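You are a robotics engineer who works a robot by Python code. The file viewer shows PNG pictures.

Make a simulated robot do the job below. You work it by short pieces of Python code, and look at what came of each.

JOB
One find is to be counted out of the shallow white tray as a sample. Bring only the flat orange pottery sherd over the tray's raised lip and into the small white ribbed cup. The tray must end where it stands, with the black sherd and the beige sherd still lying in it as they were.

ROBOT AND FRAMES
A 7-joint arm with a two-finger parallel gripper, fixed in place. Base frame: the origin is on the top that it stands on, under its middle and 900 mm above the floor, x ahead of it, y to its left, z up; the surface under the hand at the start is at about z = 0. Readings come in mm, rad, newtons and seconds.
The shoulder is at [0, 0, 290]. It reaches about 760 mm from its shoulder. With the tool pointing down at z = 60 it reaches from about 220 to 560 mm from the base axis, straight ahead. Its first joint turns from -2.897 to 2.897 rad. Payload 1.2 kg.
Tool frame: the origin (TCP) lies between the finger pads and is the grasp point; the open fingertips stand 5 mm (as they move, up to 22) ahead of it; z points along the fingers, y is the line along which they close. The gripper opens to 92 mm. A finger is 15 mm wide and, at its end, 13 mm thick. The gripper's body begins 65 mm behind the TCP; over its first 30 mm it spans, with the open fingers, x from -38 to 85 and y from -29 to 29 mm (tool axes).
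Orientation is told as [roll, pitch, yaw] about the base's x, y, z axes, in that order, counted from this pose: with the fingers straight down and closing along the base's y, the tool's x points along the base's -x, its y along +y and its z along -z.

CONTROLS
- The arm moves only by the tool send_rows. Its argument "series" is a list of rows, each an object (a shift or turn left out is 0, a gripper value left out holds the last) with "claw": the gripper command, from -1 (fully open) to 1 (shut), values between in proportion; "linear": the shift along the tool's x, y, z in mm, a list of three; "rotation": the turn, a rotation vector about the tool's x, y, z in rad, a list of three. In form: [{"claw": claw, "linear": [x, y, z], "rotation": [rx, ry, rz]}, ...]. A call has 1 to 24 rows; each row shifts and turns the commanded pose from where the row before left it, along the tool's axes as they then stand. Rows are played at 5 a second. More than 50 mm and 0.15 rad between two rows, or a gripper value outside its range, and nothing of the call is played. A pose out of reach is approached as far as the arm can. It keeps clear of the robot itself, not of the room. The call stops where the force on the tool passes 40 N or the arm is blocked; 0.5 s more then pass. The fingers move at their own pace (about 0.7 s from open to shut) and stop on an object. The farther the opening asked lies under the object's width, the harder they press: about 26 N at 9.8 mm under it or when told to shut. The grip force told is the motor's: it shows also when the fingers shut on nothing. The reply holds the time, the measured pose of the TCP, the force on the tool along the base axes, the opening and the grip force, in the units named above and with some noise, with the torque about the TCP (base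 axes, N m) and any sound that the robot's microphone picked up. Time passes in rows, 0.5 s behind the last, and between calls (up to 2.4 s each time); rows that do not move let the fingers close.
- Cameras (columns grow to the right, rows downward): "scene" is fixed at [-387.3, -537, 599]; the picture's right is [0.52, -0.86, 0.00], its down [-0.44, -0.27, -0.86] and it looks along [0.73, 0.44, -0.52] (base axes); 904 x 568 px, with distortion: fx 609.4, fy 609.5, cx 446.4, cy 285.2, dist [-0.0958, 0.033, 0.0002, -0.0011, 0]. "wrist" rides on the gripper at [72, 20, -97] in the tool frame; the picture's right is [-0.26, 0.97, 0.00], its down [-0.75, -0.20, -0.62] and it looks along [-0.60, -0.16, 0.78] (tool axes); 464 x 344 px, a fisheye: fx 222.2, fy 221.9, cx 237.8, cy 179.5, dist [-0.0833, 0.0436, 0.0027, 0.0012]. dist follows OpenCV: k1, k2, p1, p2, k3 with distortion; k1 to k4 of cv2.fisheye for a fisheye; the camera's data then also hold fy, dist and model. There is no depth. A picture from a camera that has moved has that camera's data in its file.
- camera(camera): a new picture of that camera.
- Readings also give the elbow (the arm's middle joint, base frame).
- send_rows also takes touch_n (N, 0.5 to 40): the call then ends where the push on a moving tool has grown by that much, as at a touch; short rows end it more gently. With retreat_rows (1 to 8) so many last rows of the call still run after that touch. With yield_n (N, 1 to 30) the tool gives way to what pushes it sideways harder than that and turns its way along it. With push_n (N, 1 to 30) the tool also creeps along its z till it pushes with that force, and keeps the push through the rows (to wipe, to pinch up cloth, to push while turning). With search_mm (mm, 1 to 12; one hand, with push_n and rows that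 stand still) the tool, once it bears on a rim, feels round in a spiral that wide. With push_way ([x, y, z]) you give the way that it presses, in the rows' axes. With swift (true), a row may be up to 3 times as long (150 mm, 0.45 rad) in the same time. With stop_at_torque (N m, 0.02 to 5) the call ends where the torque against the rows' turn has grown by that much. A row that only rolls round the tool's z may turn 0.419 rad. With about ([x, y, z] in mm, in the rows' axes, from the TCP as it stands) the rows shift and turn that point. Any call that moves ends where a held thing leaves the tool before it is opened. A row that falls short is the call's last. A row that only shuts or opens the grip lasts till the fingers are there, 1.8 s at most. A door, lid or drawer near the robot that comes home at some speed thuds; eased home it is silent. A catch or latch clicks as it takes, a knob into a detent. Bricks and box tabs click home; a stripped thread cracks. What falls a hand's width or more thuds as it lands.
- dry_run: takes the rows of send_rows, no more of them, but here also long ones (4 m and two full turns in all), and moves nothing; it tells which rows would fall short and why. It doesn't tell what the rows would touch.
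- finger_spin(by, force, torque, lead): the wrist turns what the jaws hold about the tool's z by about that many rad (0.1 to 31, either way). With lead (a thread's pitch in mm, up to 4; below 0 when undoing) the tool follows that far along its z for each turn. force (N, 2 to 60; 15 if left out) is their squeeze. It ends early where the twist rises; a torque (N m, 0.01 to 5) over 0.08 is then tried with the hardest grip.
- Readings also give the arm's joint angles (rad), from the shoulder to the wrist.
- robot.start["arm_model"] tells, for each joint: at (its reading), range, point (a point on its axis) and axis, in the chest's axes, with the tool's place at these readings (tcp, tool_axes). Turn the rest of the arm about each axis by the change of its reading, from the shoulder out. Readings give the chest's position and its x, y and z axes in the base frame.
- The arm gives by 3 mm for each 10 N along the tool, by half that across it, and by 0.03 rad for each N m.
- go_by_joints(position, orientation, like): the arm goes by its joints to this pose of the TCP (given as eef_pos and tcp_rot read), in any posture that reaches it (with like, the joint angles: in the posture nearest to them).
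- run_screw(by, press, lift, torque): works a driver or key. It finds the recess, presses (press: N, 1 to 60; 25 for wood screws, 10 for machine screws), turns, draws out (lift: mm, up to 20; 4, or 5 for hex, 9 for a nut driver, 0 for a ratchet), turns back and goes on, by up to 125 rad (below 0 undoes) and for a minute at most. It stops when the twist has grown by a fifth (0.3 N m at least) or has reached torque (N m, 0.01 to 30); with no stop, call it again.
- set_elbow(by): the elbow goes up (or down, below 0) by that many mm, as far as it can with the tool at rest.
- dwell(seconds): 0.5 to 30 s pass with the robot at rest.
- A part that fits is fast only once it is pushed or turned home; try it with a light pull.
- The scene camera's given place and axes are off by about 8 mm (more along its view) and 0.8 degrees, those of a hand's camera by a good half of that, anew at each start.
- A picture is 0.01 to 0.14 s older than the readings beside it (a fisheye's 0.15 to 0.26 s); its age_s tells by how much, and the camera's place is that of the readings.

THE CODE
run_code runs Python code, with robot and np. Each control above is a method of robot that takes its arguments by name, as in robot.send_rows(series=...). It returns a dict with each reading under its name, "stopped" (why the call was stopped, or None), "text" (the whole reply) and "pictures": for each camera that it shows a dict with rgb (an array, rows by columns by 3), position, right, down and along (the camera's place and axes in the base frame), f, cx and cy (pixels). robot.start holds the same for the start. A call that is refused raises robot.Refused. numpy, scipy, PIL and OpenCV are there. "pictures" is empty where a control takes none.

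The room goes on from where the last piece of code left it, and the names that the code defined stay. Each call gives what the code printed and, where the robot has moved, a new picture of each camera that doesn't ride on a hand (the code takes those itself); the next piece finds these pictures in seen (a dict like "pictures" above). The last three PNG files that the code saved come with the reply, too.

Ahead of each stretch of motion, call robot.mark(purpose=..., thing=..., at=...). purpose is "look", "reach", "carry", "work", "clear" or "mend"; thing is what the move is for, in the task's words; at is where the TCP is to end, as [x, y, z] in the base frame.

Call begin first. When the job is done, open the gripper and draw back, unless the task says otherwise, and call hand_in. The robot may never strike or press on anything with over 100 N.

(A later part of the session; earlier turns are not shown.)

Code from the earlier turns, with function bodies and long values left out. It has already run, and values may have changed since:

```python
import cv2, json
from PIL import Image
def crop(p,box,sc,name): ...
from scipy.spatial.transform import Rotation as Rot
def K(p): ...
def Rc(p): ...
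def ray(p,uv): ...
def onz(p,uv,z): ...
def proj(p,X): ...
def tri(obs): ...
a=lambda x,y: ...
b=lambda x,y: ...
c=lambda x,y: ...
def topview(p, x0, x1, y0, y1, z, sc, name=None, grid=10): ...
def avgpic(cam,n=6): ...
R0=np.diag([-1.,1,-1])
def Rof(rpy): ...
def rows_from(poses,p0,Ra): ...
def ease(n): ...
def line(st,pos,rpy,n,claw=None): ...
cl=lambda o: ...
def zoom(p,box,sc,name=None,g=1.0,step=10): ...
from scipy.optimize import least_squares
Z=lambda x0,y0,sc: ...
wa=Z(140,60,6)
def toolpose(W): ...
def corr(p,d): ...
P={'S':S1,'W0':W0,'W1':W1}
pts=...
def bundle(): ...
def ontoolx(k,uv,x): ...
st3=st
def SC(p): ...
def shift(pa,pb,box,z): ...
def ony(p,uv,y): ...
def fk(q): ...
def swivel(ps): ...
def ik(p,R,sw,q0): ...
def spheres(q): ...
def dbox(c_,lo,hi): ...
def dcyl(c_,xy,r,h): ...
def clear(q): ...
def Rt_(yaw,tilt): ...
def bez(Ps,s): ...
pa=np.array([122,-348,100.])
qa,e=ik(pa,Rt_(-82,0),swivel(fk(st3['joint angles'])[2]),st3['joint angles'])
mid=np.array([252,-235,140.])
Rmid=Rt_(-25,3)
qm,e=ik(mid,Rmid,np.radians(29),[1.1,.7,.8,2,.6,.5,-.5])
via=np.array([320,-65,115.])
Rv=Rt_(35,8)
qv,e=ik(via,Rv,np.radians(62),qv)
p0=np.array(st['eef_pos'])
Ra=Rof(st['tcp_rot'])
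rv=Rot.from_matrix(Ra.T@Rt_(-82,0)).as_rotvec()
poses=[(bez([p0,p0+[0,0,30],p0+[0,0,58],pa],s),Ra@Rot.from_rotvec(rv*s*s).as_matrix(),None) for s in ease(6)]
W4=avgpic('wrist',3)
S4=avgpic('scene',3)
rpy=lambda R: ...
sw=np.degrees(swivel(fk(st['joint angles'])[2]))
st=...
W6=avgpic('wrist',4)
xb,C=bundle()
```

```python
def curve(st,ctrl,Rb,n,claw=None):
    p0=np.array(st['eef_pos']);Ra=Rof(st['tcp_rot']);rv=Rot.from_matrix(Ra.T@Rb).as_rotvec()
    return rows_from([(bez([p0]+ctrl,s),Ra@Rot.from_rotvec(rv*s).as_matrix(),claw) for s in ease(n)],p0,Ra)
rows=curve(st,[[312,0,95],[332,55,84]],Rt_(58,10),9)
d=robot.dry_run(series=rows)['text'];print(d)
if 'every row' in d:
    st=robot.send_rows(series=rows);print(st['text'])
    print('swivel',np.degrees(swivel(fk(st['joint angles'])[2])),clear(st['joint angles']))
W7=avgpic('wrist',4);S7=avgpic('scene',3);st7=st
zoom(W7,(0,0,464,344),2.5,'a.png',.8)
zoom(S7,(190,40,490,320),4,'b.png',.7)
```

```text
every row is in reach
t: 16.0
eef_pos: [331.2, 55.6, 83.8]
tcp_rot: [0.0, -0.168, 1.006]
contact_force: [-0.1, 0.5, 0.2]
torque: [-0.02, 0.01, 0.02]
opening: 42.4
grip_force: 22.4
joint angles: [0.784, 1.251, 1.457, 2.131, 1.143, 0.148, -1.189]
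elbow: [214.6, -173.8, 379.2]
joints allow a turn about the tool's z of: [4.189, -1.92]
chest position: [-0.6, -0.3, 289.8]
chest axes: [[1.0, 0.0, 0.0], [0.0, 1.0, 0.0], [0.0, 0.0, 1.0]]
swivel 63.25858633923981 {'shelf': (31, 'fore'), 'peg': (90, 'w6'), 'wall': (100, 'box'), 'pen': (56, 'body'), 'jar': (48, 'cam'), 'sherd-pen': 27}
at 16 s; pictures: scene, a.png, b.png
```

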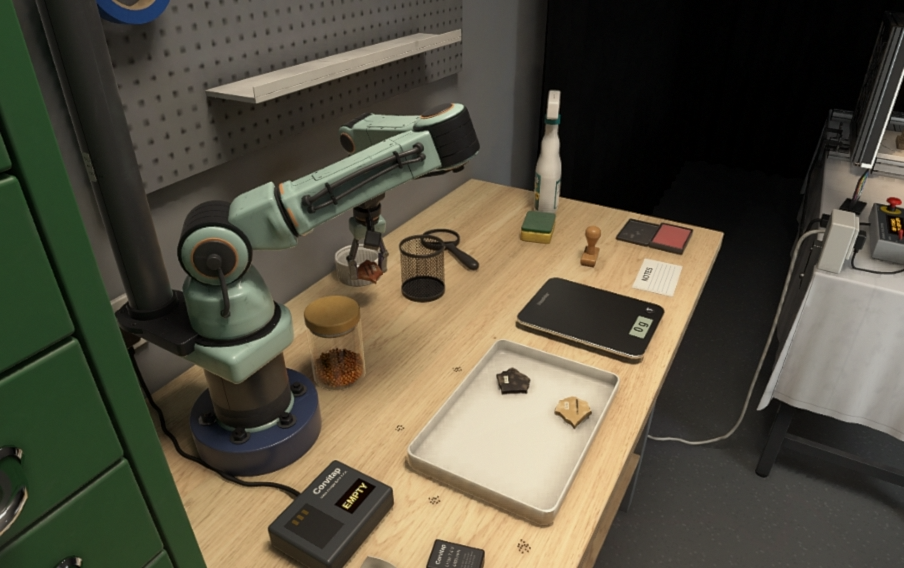

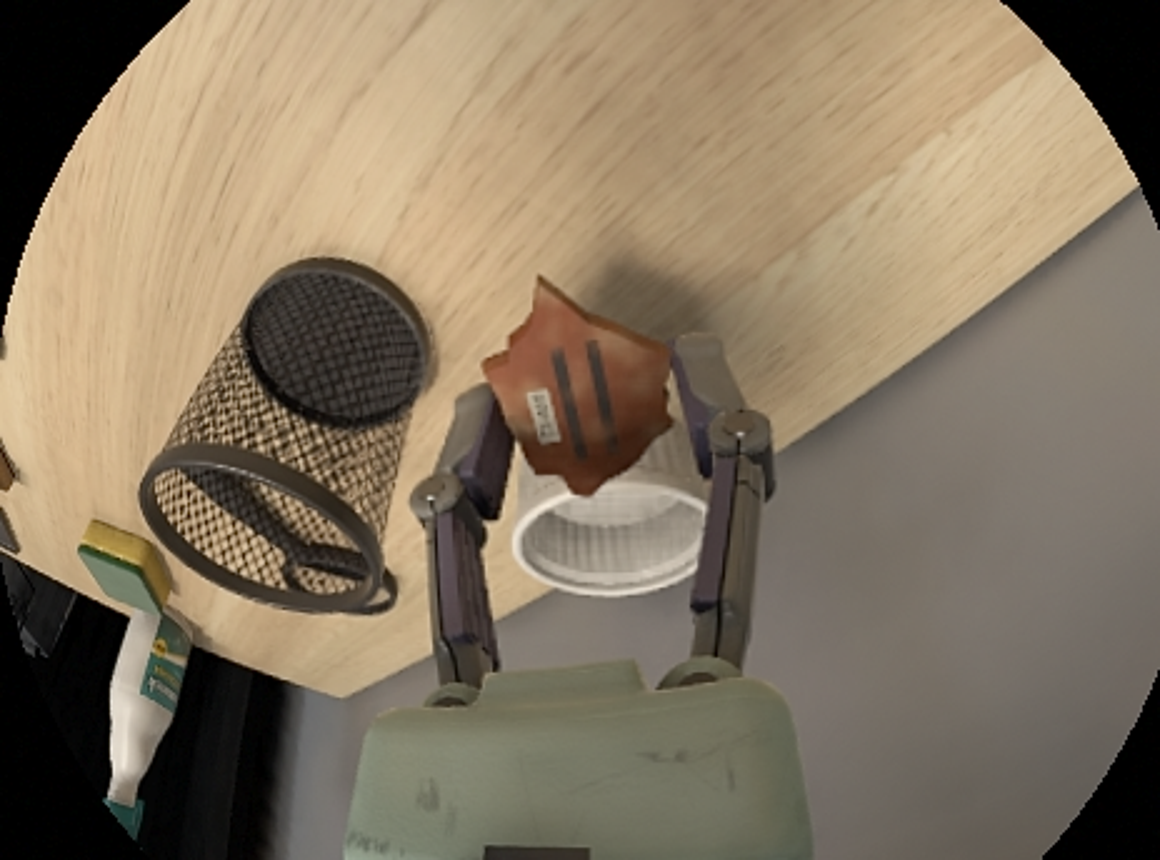

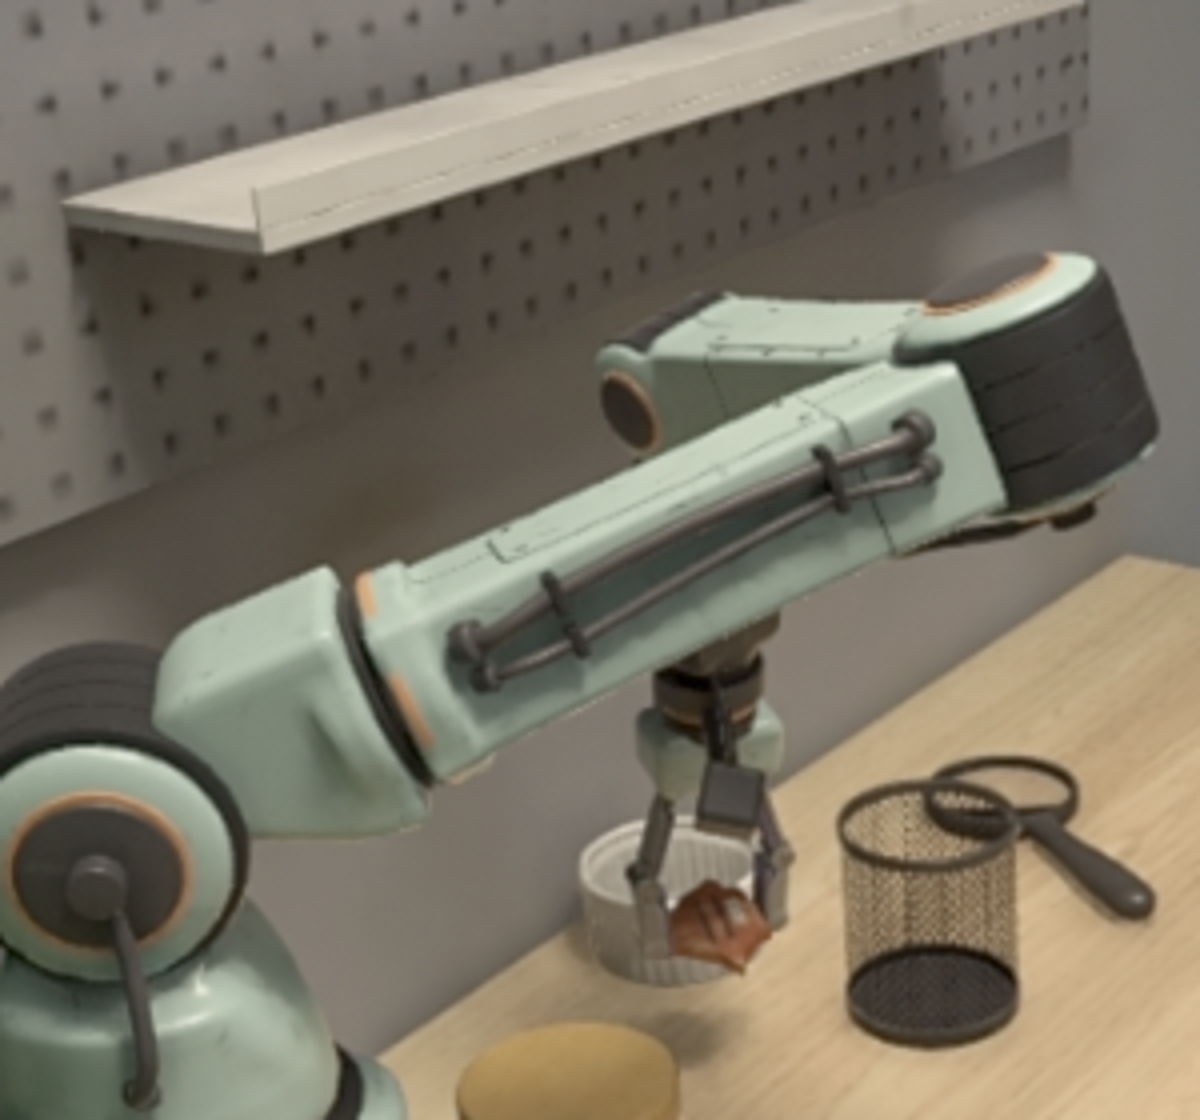

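```python
from scipy.ndimage import map_coordinates, gaussian_filter
from scipy.optimize import minimize
dW=np.r_[1.6,1.9,1.7,np.radians([0,-.32,.1])]
WC=lambda p:corr(p,dW)
def circ(c_,z,r,a0=0,a1=360,n=120):
    t=np.radians(np.linspace(a0,a1,n));return np.c_[c_[0]+r*np.cos(t),c_[1]+r*np.sin(t),np.full(n,z)]
def draw(p,box,sc,curves,name,g=1.):
    im=zoom(p,box,sc,g=g).copy()
    for X,col in curves:
        for u in (proj(p,X)+.5-box[:2])*sc: cv2.circle(im,(int(u[0]),int(u[1])),1,col,-1)
    Image.fromarray(im).save(name)
zoom(W7,(195,160,300,250),11,'a.png',1.6)
z14=Z(310,160,14)
rim6=[z14(*q) for q in [(200,810),(240,705),(340,595),(480,503),(620,447),(760,428),(880,455),(938,545),(890,665),(770,778),(600,878),(420,918),(270,900)]]
def fitc(p,us,z):
    X=np.array([onz(p,u,z)[:2] for u in us]);o=least_squares(lambda v:np.hypot(*(X-v[:2]).T)-v[2],[400,135,42]);return o.x,np.abs(o.fun).max().round(2)
for z in (44,46,48,50): print(z,fitc(WC(W6),rim6,z))
base6=[z14(*q) for q in [(125,375),(220,255),(350,165),(480,110),(580,100),(690,125)]]
print(fitc(WC(W6),base6,0),fitc(WC(W6),base6,3))
```

```text
44 (array([405.04, 141.89,  42.65]), np.float64(0.66))
46 (array([402.95, 138.86,  42.11]), np.float64(0.66))
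48 (array([400.85, 135.83,  41.56]), np.float64(0.65))
50 (array([398.76, 132.8 ,  41.02]), np.float64(0.64))
(array([404.86, 141.73,  41.95]), np.float64(0.51)) (array([402.41, 138.19,  41.32]), np.float64(0.51))
at 16 s; pictures: a.png
```

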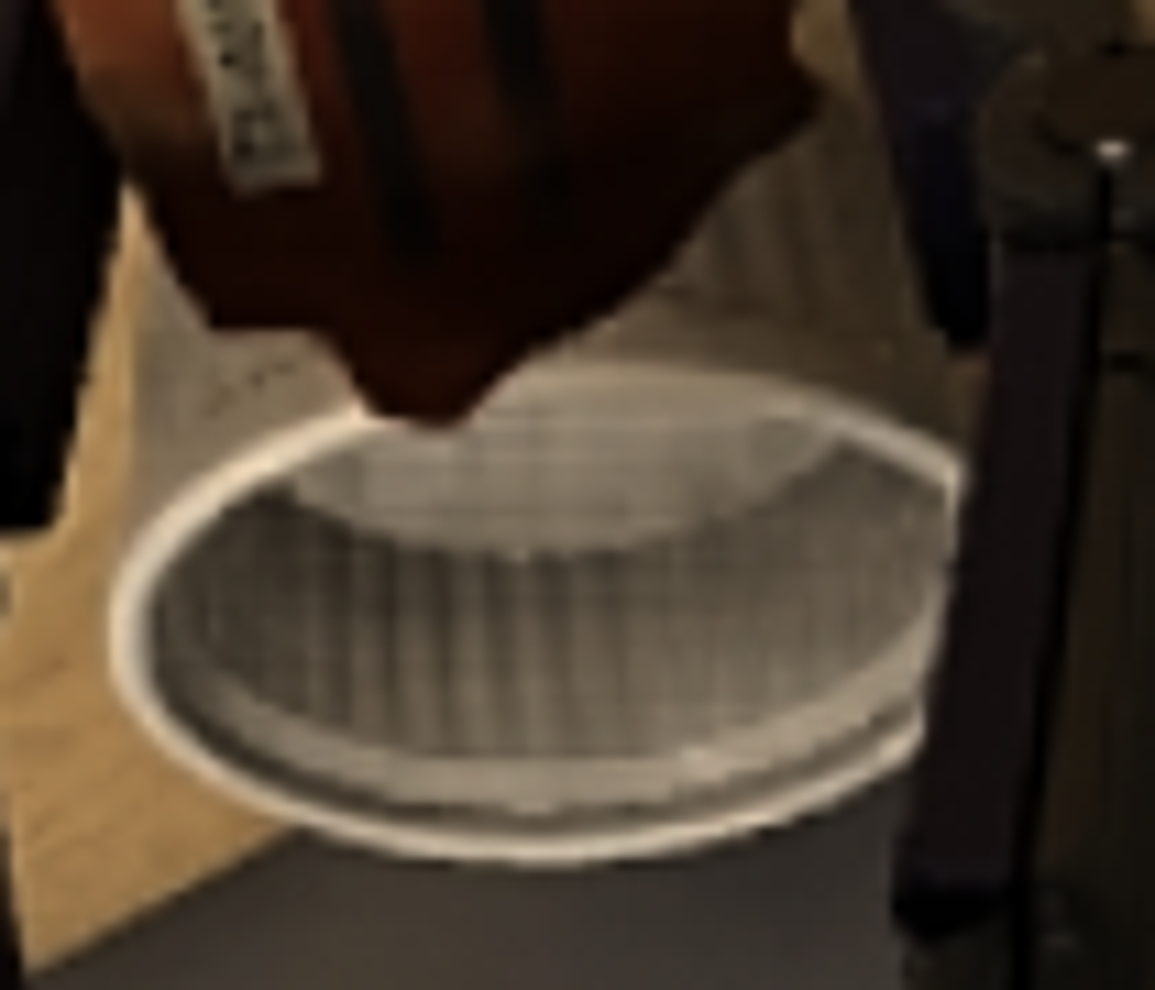

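```python
z11=Z(195,160,11)
rim7=[z11(*q) for q in [(125,630),(160,540),(250,467),(345,422),(820,418),(940,470),(900,742),(750,815),(540,850),(380,835),(250,792),(160,722)]]
for z in (42,44,46,48,50): print(z,fitc(WC(W7),rim7,z),fitc(WC(W6),rim6,z)[0])
fl7=[z11(*q) for q in [(290,490),(380,537),(520,556),(660,538),(770,492),(835,445)]]
bo7=[z11(*q) for q in [(195,650),(290,715),(420,755),(560,760),(700,742),(830,675),(920,600)]]
fl6=[z14(*q) for q in [(345,625),(430,630),(520,600),(600,560),(680,500)]]
for zr in (45,47):
  cc=fitc(WC(W7),rim7,zr)[0][:2];c6=fitc(WC(W6),rim6,zr)[0][:2]
  for z in (2,5,8,11): print('floor',z,np.array([np.hypot(*(onz(WC(W7),u,z)[:2]-cc)) for u in fl7]),np.array([np.hypot(*(onz(WC(W6),u,z)[:2]-c6)) for u in fl6]))
  for z in (zr-9,zr-7,zr-5): print('bore',z,np.array([np.hypot(*(onz(WC(W7),u,z)[:2]-cc)) for u in bo7]))
def ontoolz(W,uv,z):
    t,R=toolpose(W);p=WC(W);o=R.T@(p['position']-t);d=R.T@ray(p,uv);return o+d*(z-o[2])/d[2]
for q,z in [((455,298),20),((455,335),15),((318,518),14),((575,835),15),((533,820),15),((445,778),11),((775,660),15),((770,500),15),((885,450),20),((258,598),20)]: print(q,ontoolz(W4,wa(*q),z))
print([onz(WC(W7),c(*q),0) for q in [(1135,190),(780,450),(550,592),(345,697)]])
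```

```text
42 (array([410.9 , 143.88,  42.91]), np.float64(0.75)) [407.13 144.92  43.2 ]
44 (array([408.64, 141.53,  42.23]), np.float64(0.74)) [405.04 141.89  42.65]
46 (array([406.38, 139.17,  41.54]), np.float64(0.72)) [402.95 138.86  42.11]
48 (array([404.12, 136.82,  40.85]), np.float64(0.71)) [400.85 135.83  41.56]
50 (array([401.86, 134.46,  40.16]), np.float64(0.7)) [398.76 132.8   41.02]
floor 2 [42.78 46.02 47.39 47.26 45.62 44.15] [43.97 48.77 49.37 49.77 49.22]
floor 5 [39.54 42.   42.93 42.92 41.84 41.02] [39.76 43.93 44.3  44.76 44.6 ]
floor 8 [36.5  38.05 38.47 38.6  38.18 38.1 ] [35.73 39.14 39.24 39.77 40.08]
floor 11 [33.72 34.22 34.01 34.32 34.67 35.44] [31.94 34.42 34.18 34.8  35.68]
bore 36 [38.73 38.07 38.26 37.85 38.87 36.78 37.94]
bore 38 [37.49 35.66 34.97 34.23 35.46 34.3  36.62]
bore 40 [36.5  33.43 31.73 30.62 32.09 32.   35.55]
floor 2 [45.13 48.95 50.64 50.42 48.36 46.39] [47.09 52.29 53.05 53.4  52.58]
floor 5 [41.75 44.87 46.17 46.06 44.5  43.11] [42.77 47.42 47.98 48.38 47.9 ]
floor 8 [38.53 40.85 41.71 41.72 40.73 40.  ] [38.58 42.59 42.91 43.38 43.29]
floor 11 [35.52 36.92 37.25 37.41 37.08 37.11] [34.59 37.81 37.85 38.39 38.78]
bore 38 [38.19 37.63 37.88 37.49 38.49 36.36 37.42]
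bore 40 [36.94 35.21 34.58 33.88 35.07 33.88 36.09]
bore 42 [35.93 32.97 31.35 30.26 31.7  31.57 35.  ]
(455, 298) [31.59 -2.74 20.  ]
(455, 335) [29.73 -2.84 15.  ]
(318, 518) [ 15.68 -21.62  14.  ]
(575, 835) [-32.5   -9.29  15.  ]
(533, 820) [-28.94 -13.29  15.  ]
(445, 778) [-16.99 -19.44  11.  ]
(775, 660) [-13.84  17.8   15.  ]
(770, 500) [ 5.19 21.04 15.  ]
(885, 450) [ 5.2  33.55 20.  ]
(258, 598) [  5.42 -34.1   20.  ]
[array([117.05, 197.24,   0.  ]), array([346.42, 196.4 ,   0.  ]), array([525.87, 198.3 ,   0.  ]), array([945.88, 196.95,   0.  ])]
at 16 s; pictures: none, as the robot has not moved
```

```python
Re=Rt_(66,10); tgt=np.array([404.5,137.5,62])-Re[:,2]*20
q,e=ik(tgt,Re,np.radians(63),st['joint angles']);print(tgt,q,clear(q))
rows=curve(st,[[355,100,83],tgt],Re,9)
d=robot.dry_run(series=rows)['text'];print(d)
if 'every row' in d:
    st=robot.send_rows(series=rows);print(st['text'])
    print('swivel',np.degrees(swivel(fk(st['joint angles'])[2])),clear(st['joint angles']))
W8=avgpic('wrist',4);S8=avgpic('scene',4);st8=st
zoom(W8,(140,50,340,220),6,'a.png',1)
zoom(S8,(310,180,420,300),9,'b.png',.7)
```

```text
[403.09 134.33  81.7 ] [ 0.43  1.31  1.4   1.67  1.19  0.22 -1.44] {'shelf': (15, 'fore'), 'peg': (14, 'w6'), 'wall': (20, 'box'), 'pen': (67, 'cam'), 'jar': (133, 'cam'), 'sherd-pen': 64}
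every row is in reach
t: 18.2
eef_pos: [402.3, 133.7, 82.1]
tcp_rot: [0.0, -0.179, 1.158]
contact_force: [0.3, 0.0, 0.5]
torque: [-0.01, 0.0, 0.02]
opening: 42.4
grip_force: 22.0
joint angles: [0.428, 1.288, 1.375, 1.676, 1.162, 0.239, -1.433]
elbow: [266.9, -91.6, 364.8]
joints allow a turn about the tool's z of: [4.538, -1.92]
chest position: [-0.6, -0.3, 289.8]
chest axes: [[1.0, 0.0, 0.0], [0.0, 1.0, 0.0], [0.0, 0.0, 1.0]]
swivel 61.484787180816674 {'shelf': (14, 'fore'), 'peg': (15, 'w6'), 'wall': (20, 'box'), 'pen': (67, 'cam'), 'jar': (133, 'cam'), 'sherd-pen': 64}
at 18 s; pictures: scene, a.png, b.png
```

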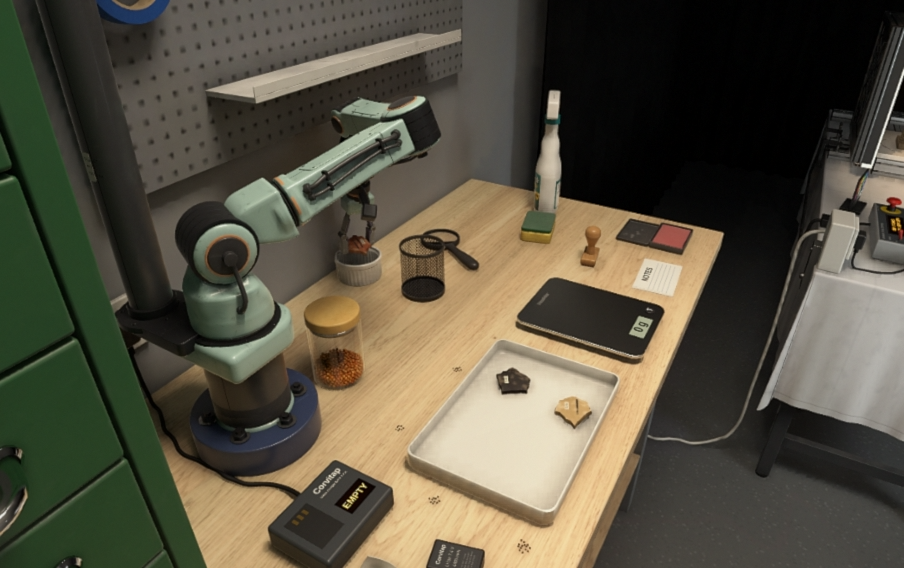

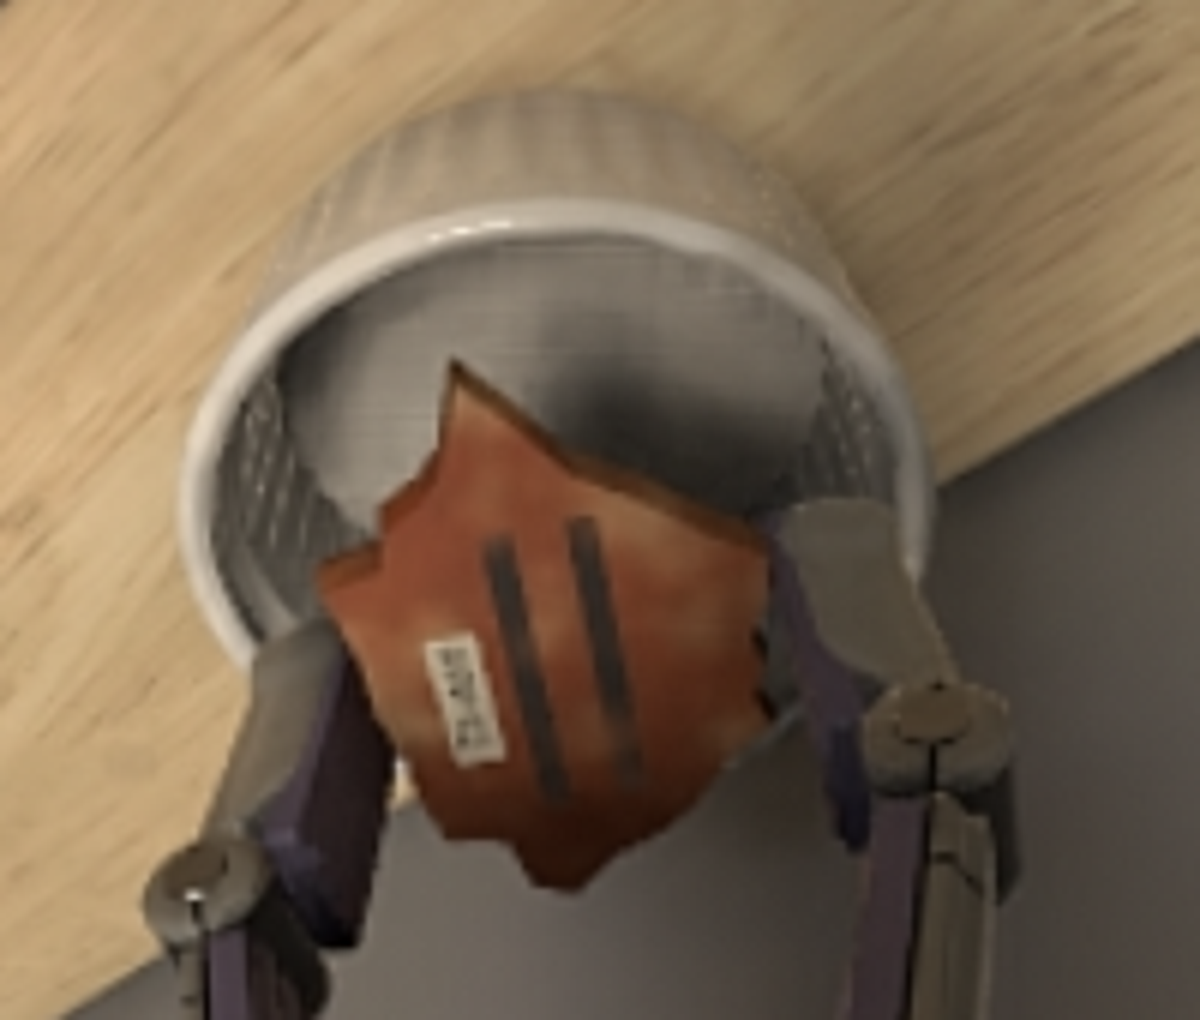

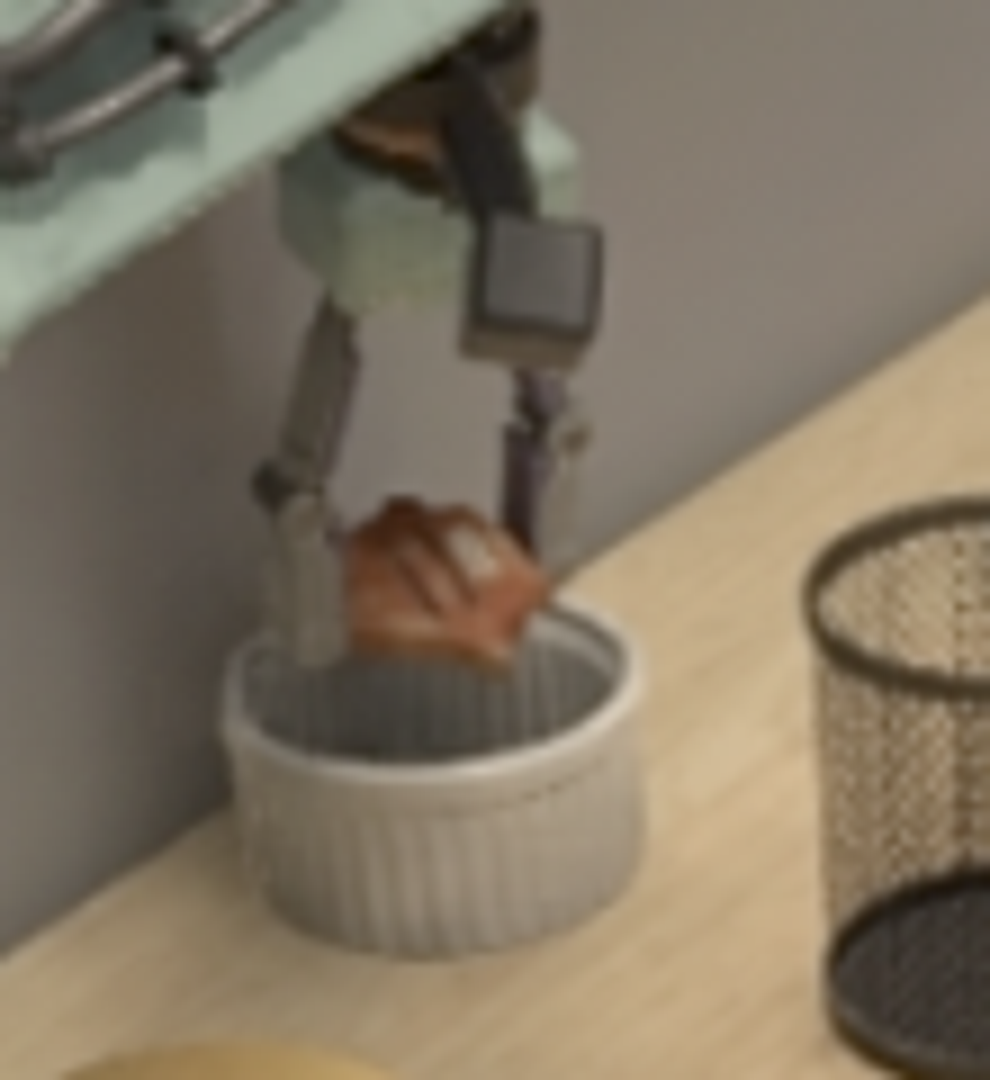

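```python
w6=Z(140,50,6)
rim8=[w6(*q) for q in [(243,655),(205,580),(196,490),(225,400),(290,315),(390,250),(500,220),(600,218),(720,243),(820,305),(890,390),(918,480),(916,560),(790,722),(740,757)]]
for z in (42,44,46,48,50): print(z,fitc(WC(W8),rim8,z),fitc(WC(W7),rim7,z)[0])
t8,R8=toolpose(W8);print('tips',t8+R8@[0,0,20],np.array(st['eef_pos'])+Rof(st['tcp_rot'])@[0,0,20],rpy(R8))
base8=[w6(*q) for q in [(310,200),(380,135),(470,97),(560,88),(650,102),(740,145),(800,200)]]
for z in (0,3,6): print('base',z,fitc(WC(W8),base8,z))
fl8=[w6(*q) for q in [(278,370),(290,450),(330,505),(365,533),(825,360),(815,430),(785,480)]]
for z in (5,8,11): print('floor',z,fitc(WC(W8),fl8,z))
# scene: sherd label vs model
s9=Z(310,180,9)
lab=t8+R8@ontoolz(W4,wa(463,640),8);print(lab,proj(C['S'],lab),s9(474,552))
print(ony(C['S'],s9(474,552),lab[1]))
s16=Z(328,236,16)
rimS=[s16(*q) for q in [(127,335),(180,245),(330,167),(520,142),(700,165),(810,225),(843,295),(780,385),(620,458),(450,482),(280,462),(165,405)]]
for z in (44,46,48): print('S',z,fitc(C['S'],rimS,z))
print(fitc(C['S'],[s16(*q) for q in [(190,715),(300,775),(450,803),(600,790),(740,735),(830,660)]],0))
```

```text
42 (array([410.66, 143.56,  44.  ]), np.float64(0.89)) [410.9  143.88  42.91]
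44 (array([409.68, 142.3 ,  43.29]), np.float64(0.87)) [408.64 141.53  42.23]
46 (array([408.71, 141.04,  42.58]), np.float64(0.86)) [406.38 139.17  41.54]
48 (array([407.73, 139.77,  41.88]), np.float64(0.84)) [404.12 136.82  40.85]
50 (array([406.75, 138.51,  41.17]), np.float64(0.83)) [401.86 134.46  40.16]
tips [405.18 138.65  63.37] [403.73 136.96  62.42] [-0.0001743354780907591, -0.17767772934787396, 1.1600795513261297]
base 0 (array([409.26, 141.73,  42.59]), np.float64(0.2))
base 3 (array([408.19, 140.35,  41.83]), np.float64(0.2))
base 6 (array([407.12, 138.97,  41.06]), np.float64(0.2))
floor 5 (array([410.1 , 142.62,  39.05]), np.float64(0.56))
floor 8 (array([408.98, 141.17,  38.32]), np.float64(0.55))
floor 11 (array([407.86, 139.73,  37.6 ]), np.float64(0.54))
[413.45 130.85  74.87] [[361.14 240.62]] (362.1666666666667, 240.83333333333334)
[416.29 130.85  73.16]
S 44 (array([410.01, 139.56,  42.76]), np.float64(0.81))
S 46 (array([407.14, 137.14,  42.61]), np.float64(0.81))
S 48 (array([404.27, 134.73,  42.45]), np.float64(0.8))
(array([408.58, 139.45,  41.18]), np.float64(0.77))
at 18 s; pictures: none, as the robot has not moved
```

```python
tip0=t8+R8@[0,0,20]; cc=np.array([409.0,141.3]); Rb=Rt_(66.4,7); rv=Rot.from_matrix(R8.T@Rb).as_rotvec()
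zs=[61,57.5,53,48,43,38,33,28,24,20.5,17.5,15.3,13.8,12.7,12.0]
poses=[]
for i,z in enumerate(zs):
    s=min(1,(i+1)/3); R=R8@Rot.from_rotvec(rv*(tip0[2]-z)/(tip0[2]-zs[-1])).as_matrix()
    poses.append((np.r_[tip0[:2]+(cc-tip0[:2])*s,z]-R[:,2]*20,R,None))
print(clear(ik(poses[-1][0],Rb,np.radians(61),st['joint angles'])[0]))
robot.mark(purpose='carry',thing='orange pottery sherd',at=poses[-1][0].round().tolist())
st=robot.send_rows(series=rows_from(poses,t8,R8),touch_n=2.5);print(st['text'])
W9=avgpic('wrist',4);S9=avgpic('scene',4);st9=st
zoom(W9,(130,60,350,250),5.5,'a.png',.8)
zoom(S9,(310,180,420,300),9,'b.png',.7)
```

```text
{'shelf': (50, 'fore'), 'peg': (4, 'fore'), 'wall': (10, 'box'), 'pen': (37, 'cam'), 'jar': (128, 'upper'), 'sherd-pen': 68}
t: 21.4
eef_pos: [407.1, 135.6, 31.6]
tcp_rot: [0.006, -0.124, 1.158]
contact_force: [-0.4, 0.0, 1.0]
torque: [-0.09, 0.0, -0.01]
opening: 42.4
grip_force: 22.1
joint angles: [0.344, 1.384, 1.274, 1.574, 1.148, 0.18, -1.473]
elbow: [279.5, -69.8, 333.9]
joints allow a turn about the tool's z of: [4.538, -2.618]
chest position: [-0.6, -0.3, 289.8]
chest axes: [[1.0, 0.0, 0.0], [0.0, 1.0, 0.0], [0.0, 0.0, 1.0]]
at 21 s; pictures: scene, a.png, b.png
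```

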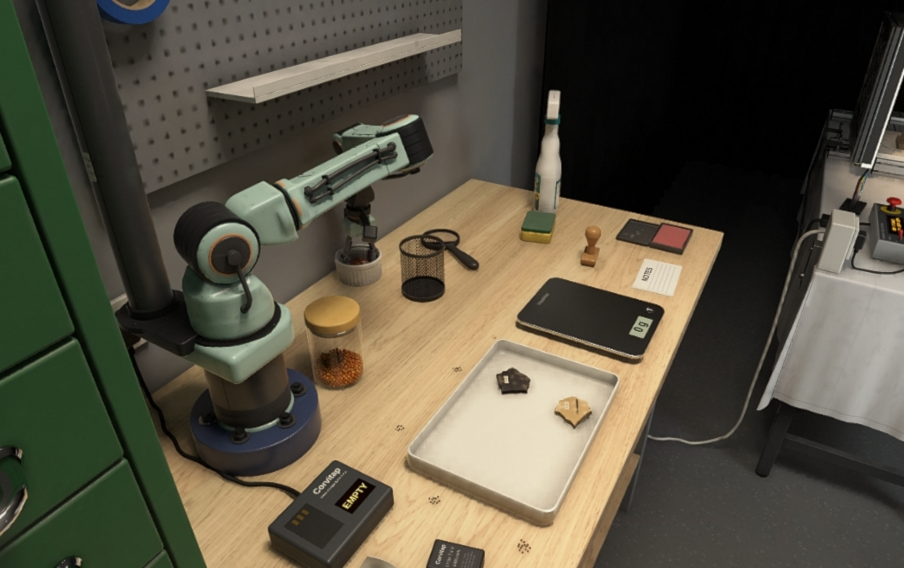

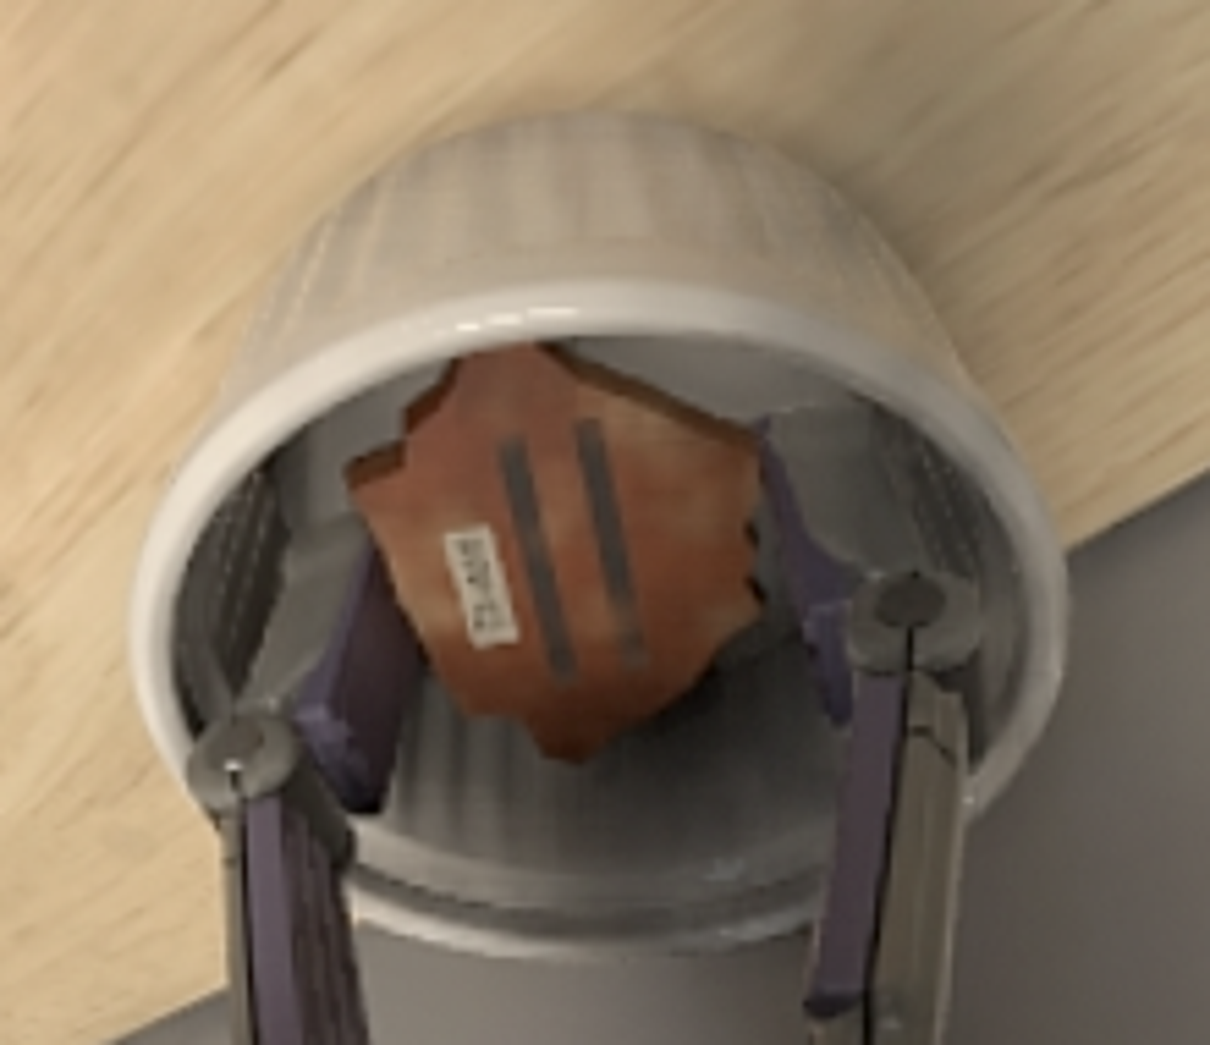

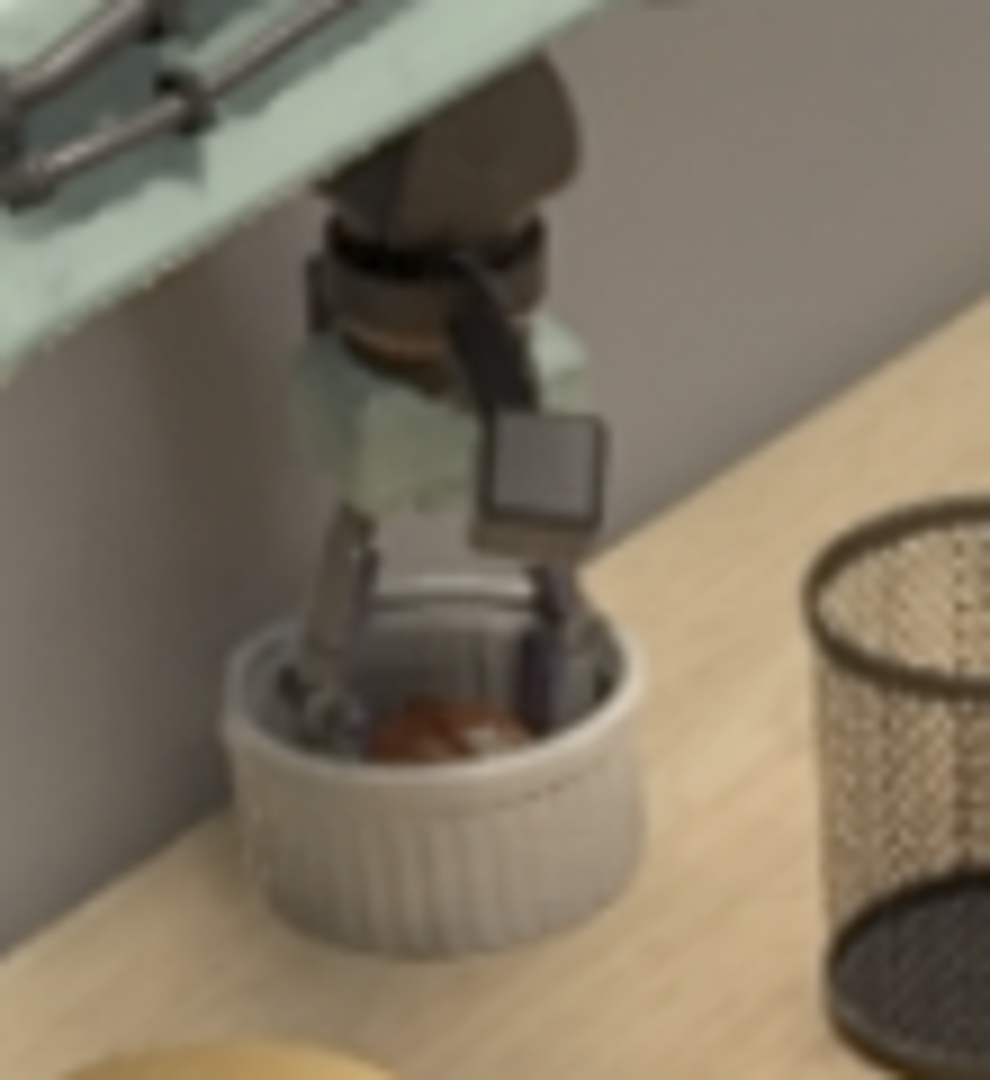

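```python
w55=Z(130,60,5.5)
rim9=[w55(*q) for q in [(178,745),(150,630),(185,510),(265,418),(380,348),(500,314),(620,305),(760,322),(880,372),(980,455),(1040,555),(1045,660),(1005,755),(780,928),(620,948),(480,935),(370,905)]]
for z in (43,45,47,49): print(z,fitc(WC(W9),rim9,z))
base9=[w55(*q) for q in [(320,230),(400,160),(500,120),(600,108),(700,125),(800,170),(870,230)]]
for z in (0,3): print('base',z,fitc(WC(W9),base9,z))
t9,R9=toolpose(W9);print(t9+R9@[0,0,20])
cc9=fitc(WC(W9),rim9,46)[0][:2]
for op in (42.4,46):
  print(op,[round(np.hypot(*((t9+R9@[x,sy*(op/2+w),z])[:2]-cc9)),1) for sy in(-1,1) for x,w,z in ((7,13,20),(-7,13,20),(7,12.3,-8),(9,14.7,-20))])
for z in (5,8): print(z,[round(np.hypot(*(onz(WC(W9),w55(*q),z)[:2]-cc9)),1) for q in [(272,455),(288,535),(880,410),(720,668),(780,645)]])
print(np.abs(W9['rgb'][105:200,190:270].astype(float).mean(2)-W8['rgb'][105:200,190:270].astype(float).mean(2)).mean())
A=cv2.cvtColor(W8['rgb'],cv2.COLOR_RGB2GRAY).astype(np.float32);B=cv2.cvtColor(W9['rgb'],cv2.COLOR_RGB2GRAY).astype(np.float32)
print(cv2.phaseCorrelate(A[135:187,208:252].copy(),B[135:187,208:252].copy()))
```

```text
43 (array([408.95, 140.91,  43.51]), np.float64(2.24))
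45 (array([407.61, 139.13,  42.39]), np.float64(2.18))
47 (array([406.28, 137.35,  41.26]), np.float64(2.12))
49 (array([404.95, 135.56,  40.14]), np.float64(2.06))
base 0 (array([406.82, 138.25,  40.56]), np.float64(0.21))
base 3 (array([405.58, 136.59,  39.55]), np.float64(0.21))
[410.32 140.31  12.88]
42.4 [np.float64(36.6), np.float64(37.9), np.float64(36.5), np.float64(39.7), np.float64(32.2), np.float64(33.5), np.float64(32.0), np.float64(35.2)]
46 [np.float64(38.4), np.float64(39.6), np.float64(38.3), np.float64(41.4), np.float64(33.9), np.float64(35.2), np.float64(33.8), np.float64(36.9)]
5 [np.float64(37.8), np.float64(39.5), np.float64(34.0), np.float64(40.9), np.float64(41.5)]
8 [np.float64(37.0), np.float64(38.0), np.float64(33.5), np.float64(37.9), np.float64(38.6)]
26.06495614035088
((0.5141987731700013, 0.16750066925380125), 0.9001719863326462)
at 21 s; pictures: none, as the robot has not moved
```

```python
for nm,z,zt in (('a.png',45,-12),('b.png',8,20)):
    im=topview(dict(WC(W9),rgb=(255*(W9['rgb']/255.)**.7).astype(np.uint8)),355,465,85,195,z,9)
    for sy in(-1,1):
        Q=np.array([(t9+R9@[x,sy*y,zt])[:2] for x,y in((7.5,21.2),(7.5,34.2),(-7.5,34.2),(-7.5,21.2))])
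        cv2.polylines(im,[np.c_[(195-Q[:,1])*9,(465-Q[:,0])*9].astype(np.int32)],True,(255,0,0),1)
    for r in (38.3,40.5,44.5): cv2.circle(im,(int((195-140.3)*9),int((465-409)*9)),int(r*9),(0,255,0),1)
    Image.fromarray(im).save(nm)
zoom(S9,(328,226,390,292),16,'c.png',.6);
```

```text
at 21 s; pictures: a.png, b.png, c.png
```

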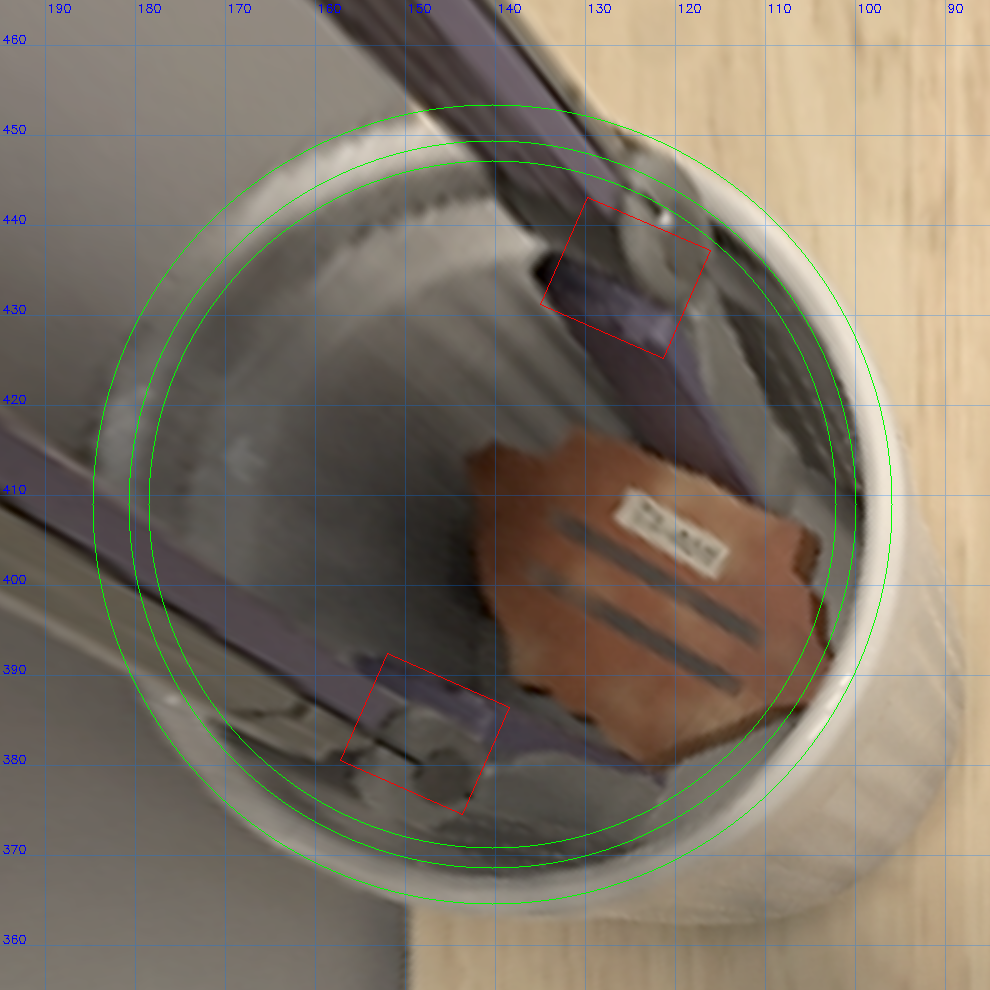

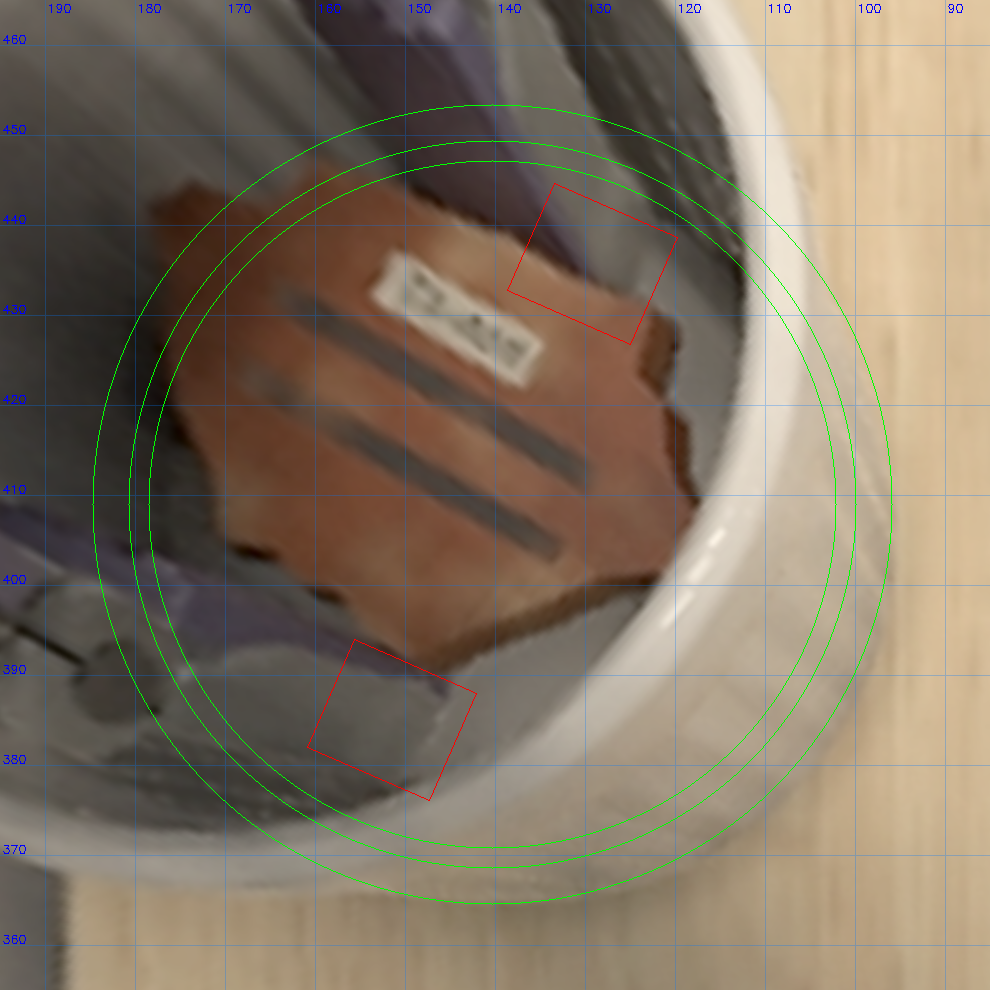

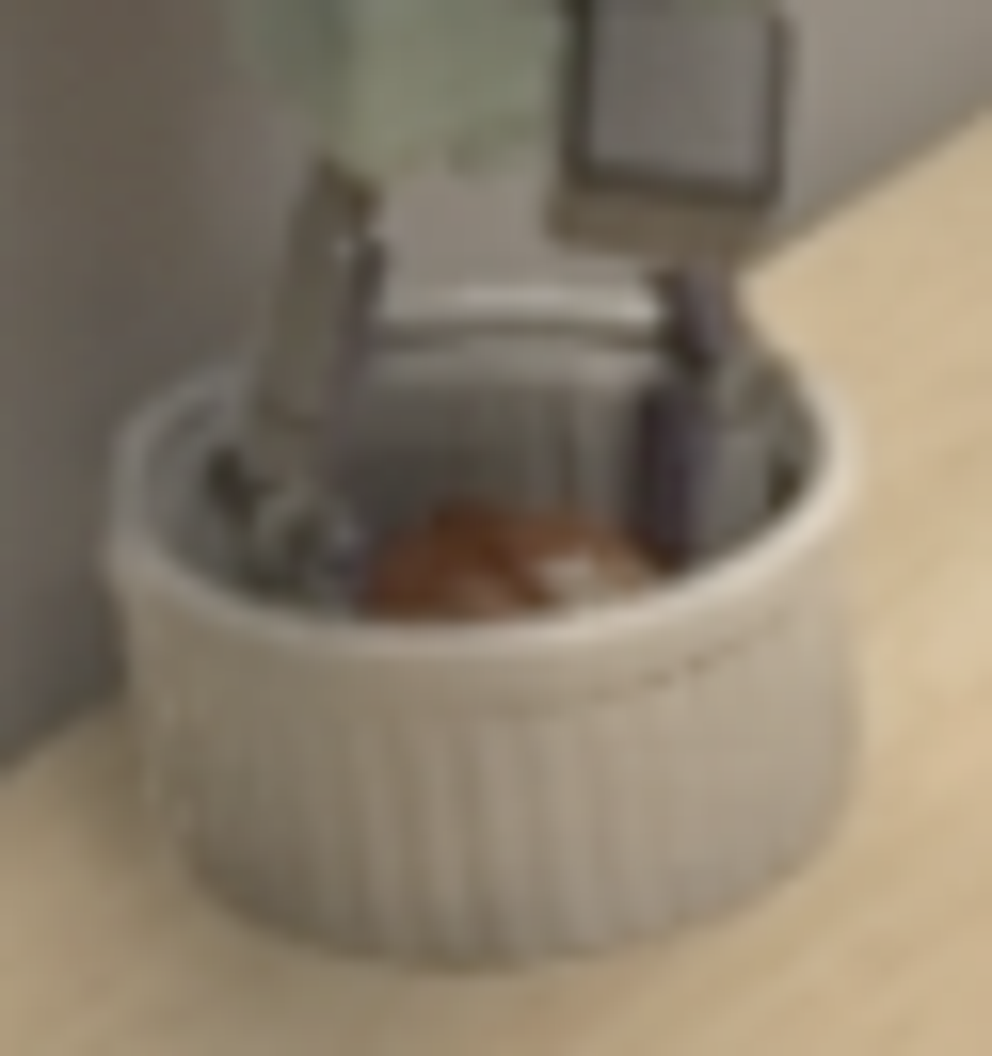

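```python
robot.mark(purpose='clear',thing='orange pottery sherd',at=[404,134,82])
st=robot.send_rows(series=[{'claw':cl(46.2)}]);print(st['text'])
W10=avgpic('wrist',4);S10=avgpic('scene',4)
zoom(W10,(130,60,350,250),5.5,'a.png',.8)
zoom(S10,(310,180,420,300),9,'b.png',.7);
```

```text
t: 22.2
eef_pos: [406.6, 137.3, 30.9]
tcp_rot: [0.004, -0.124, 1.158]
contact_force: [-0.1, 0.1, -0.2]
mean force: [0.05, -0.12, 0.85]
torque: [0.02, 0.0, 0.0]
opening: 46.2
grip_force: 0.0
joint angles: [0.342, 1.386, 1.272, 1.573, 1.147, 0.178, -1.473]
elbow: [279.5, -69.8, 333.9]
joints allow a turn about the tool's z of: [4.538, -2.618]
chest position: [-0.6, -0.3, 289.8]
chest axes: [[1.0, 0.0, 0.0], [0.0, 1.0, 0.0], [0.0, 0.0, 1.0]]
at 22 s; pictures: scene, a.png, b.png
```

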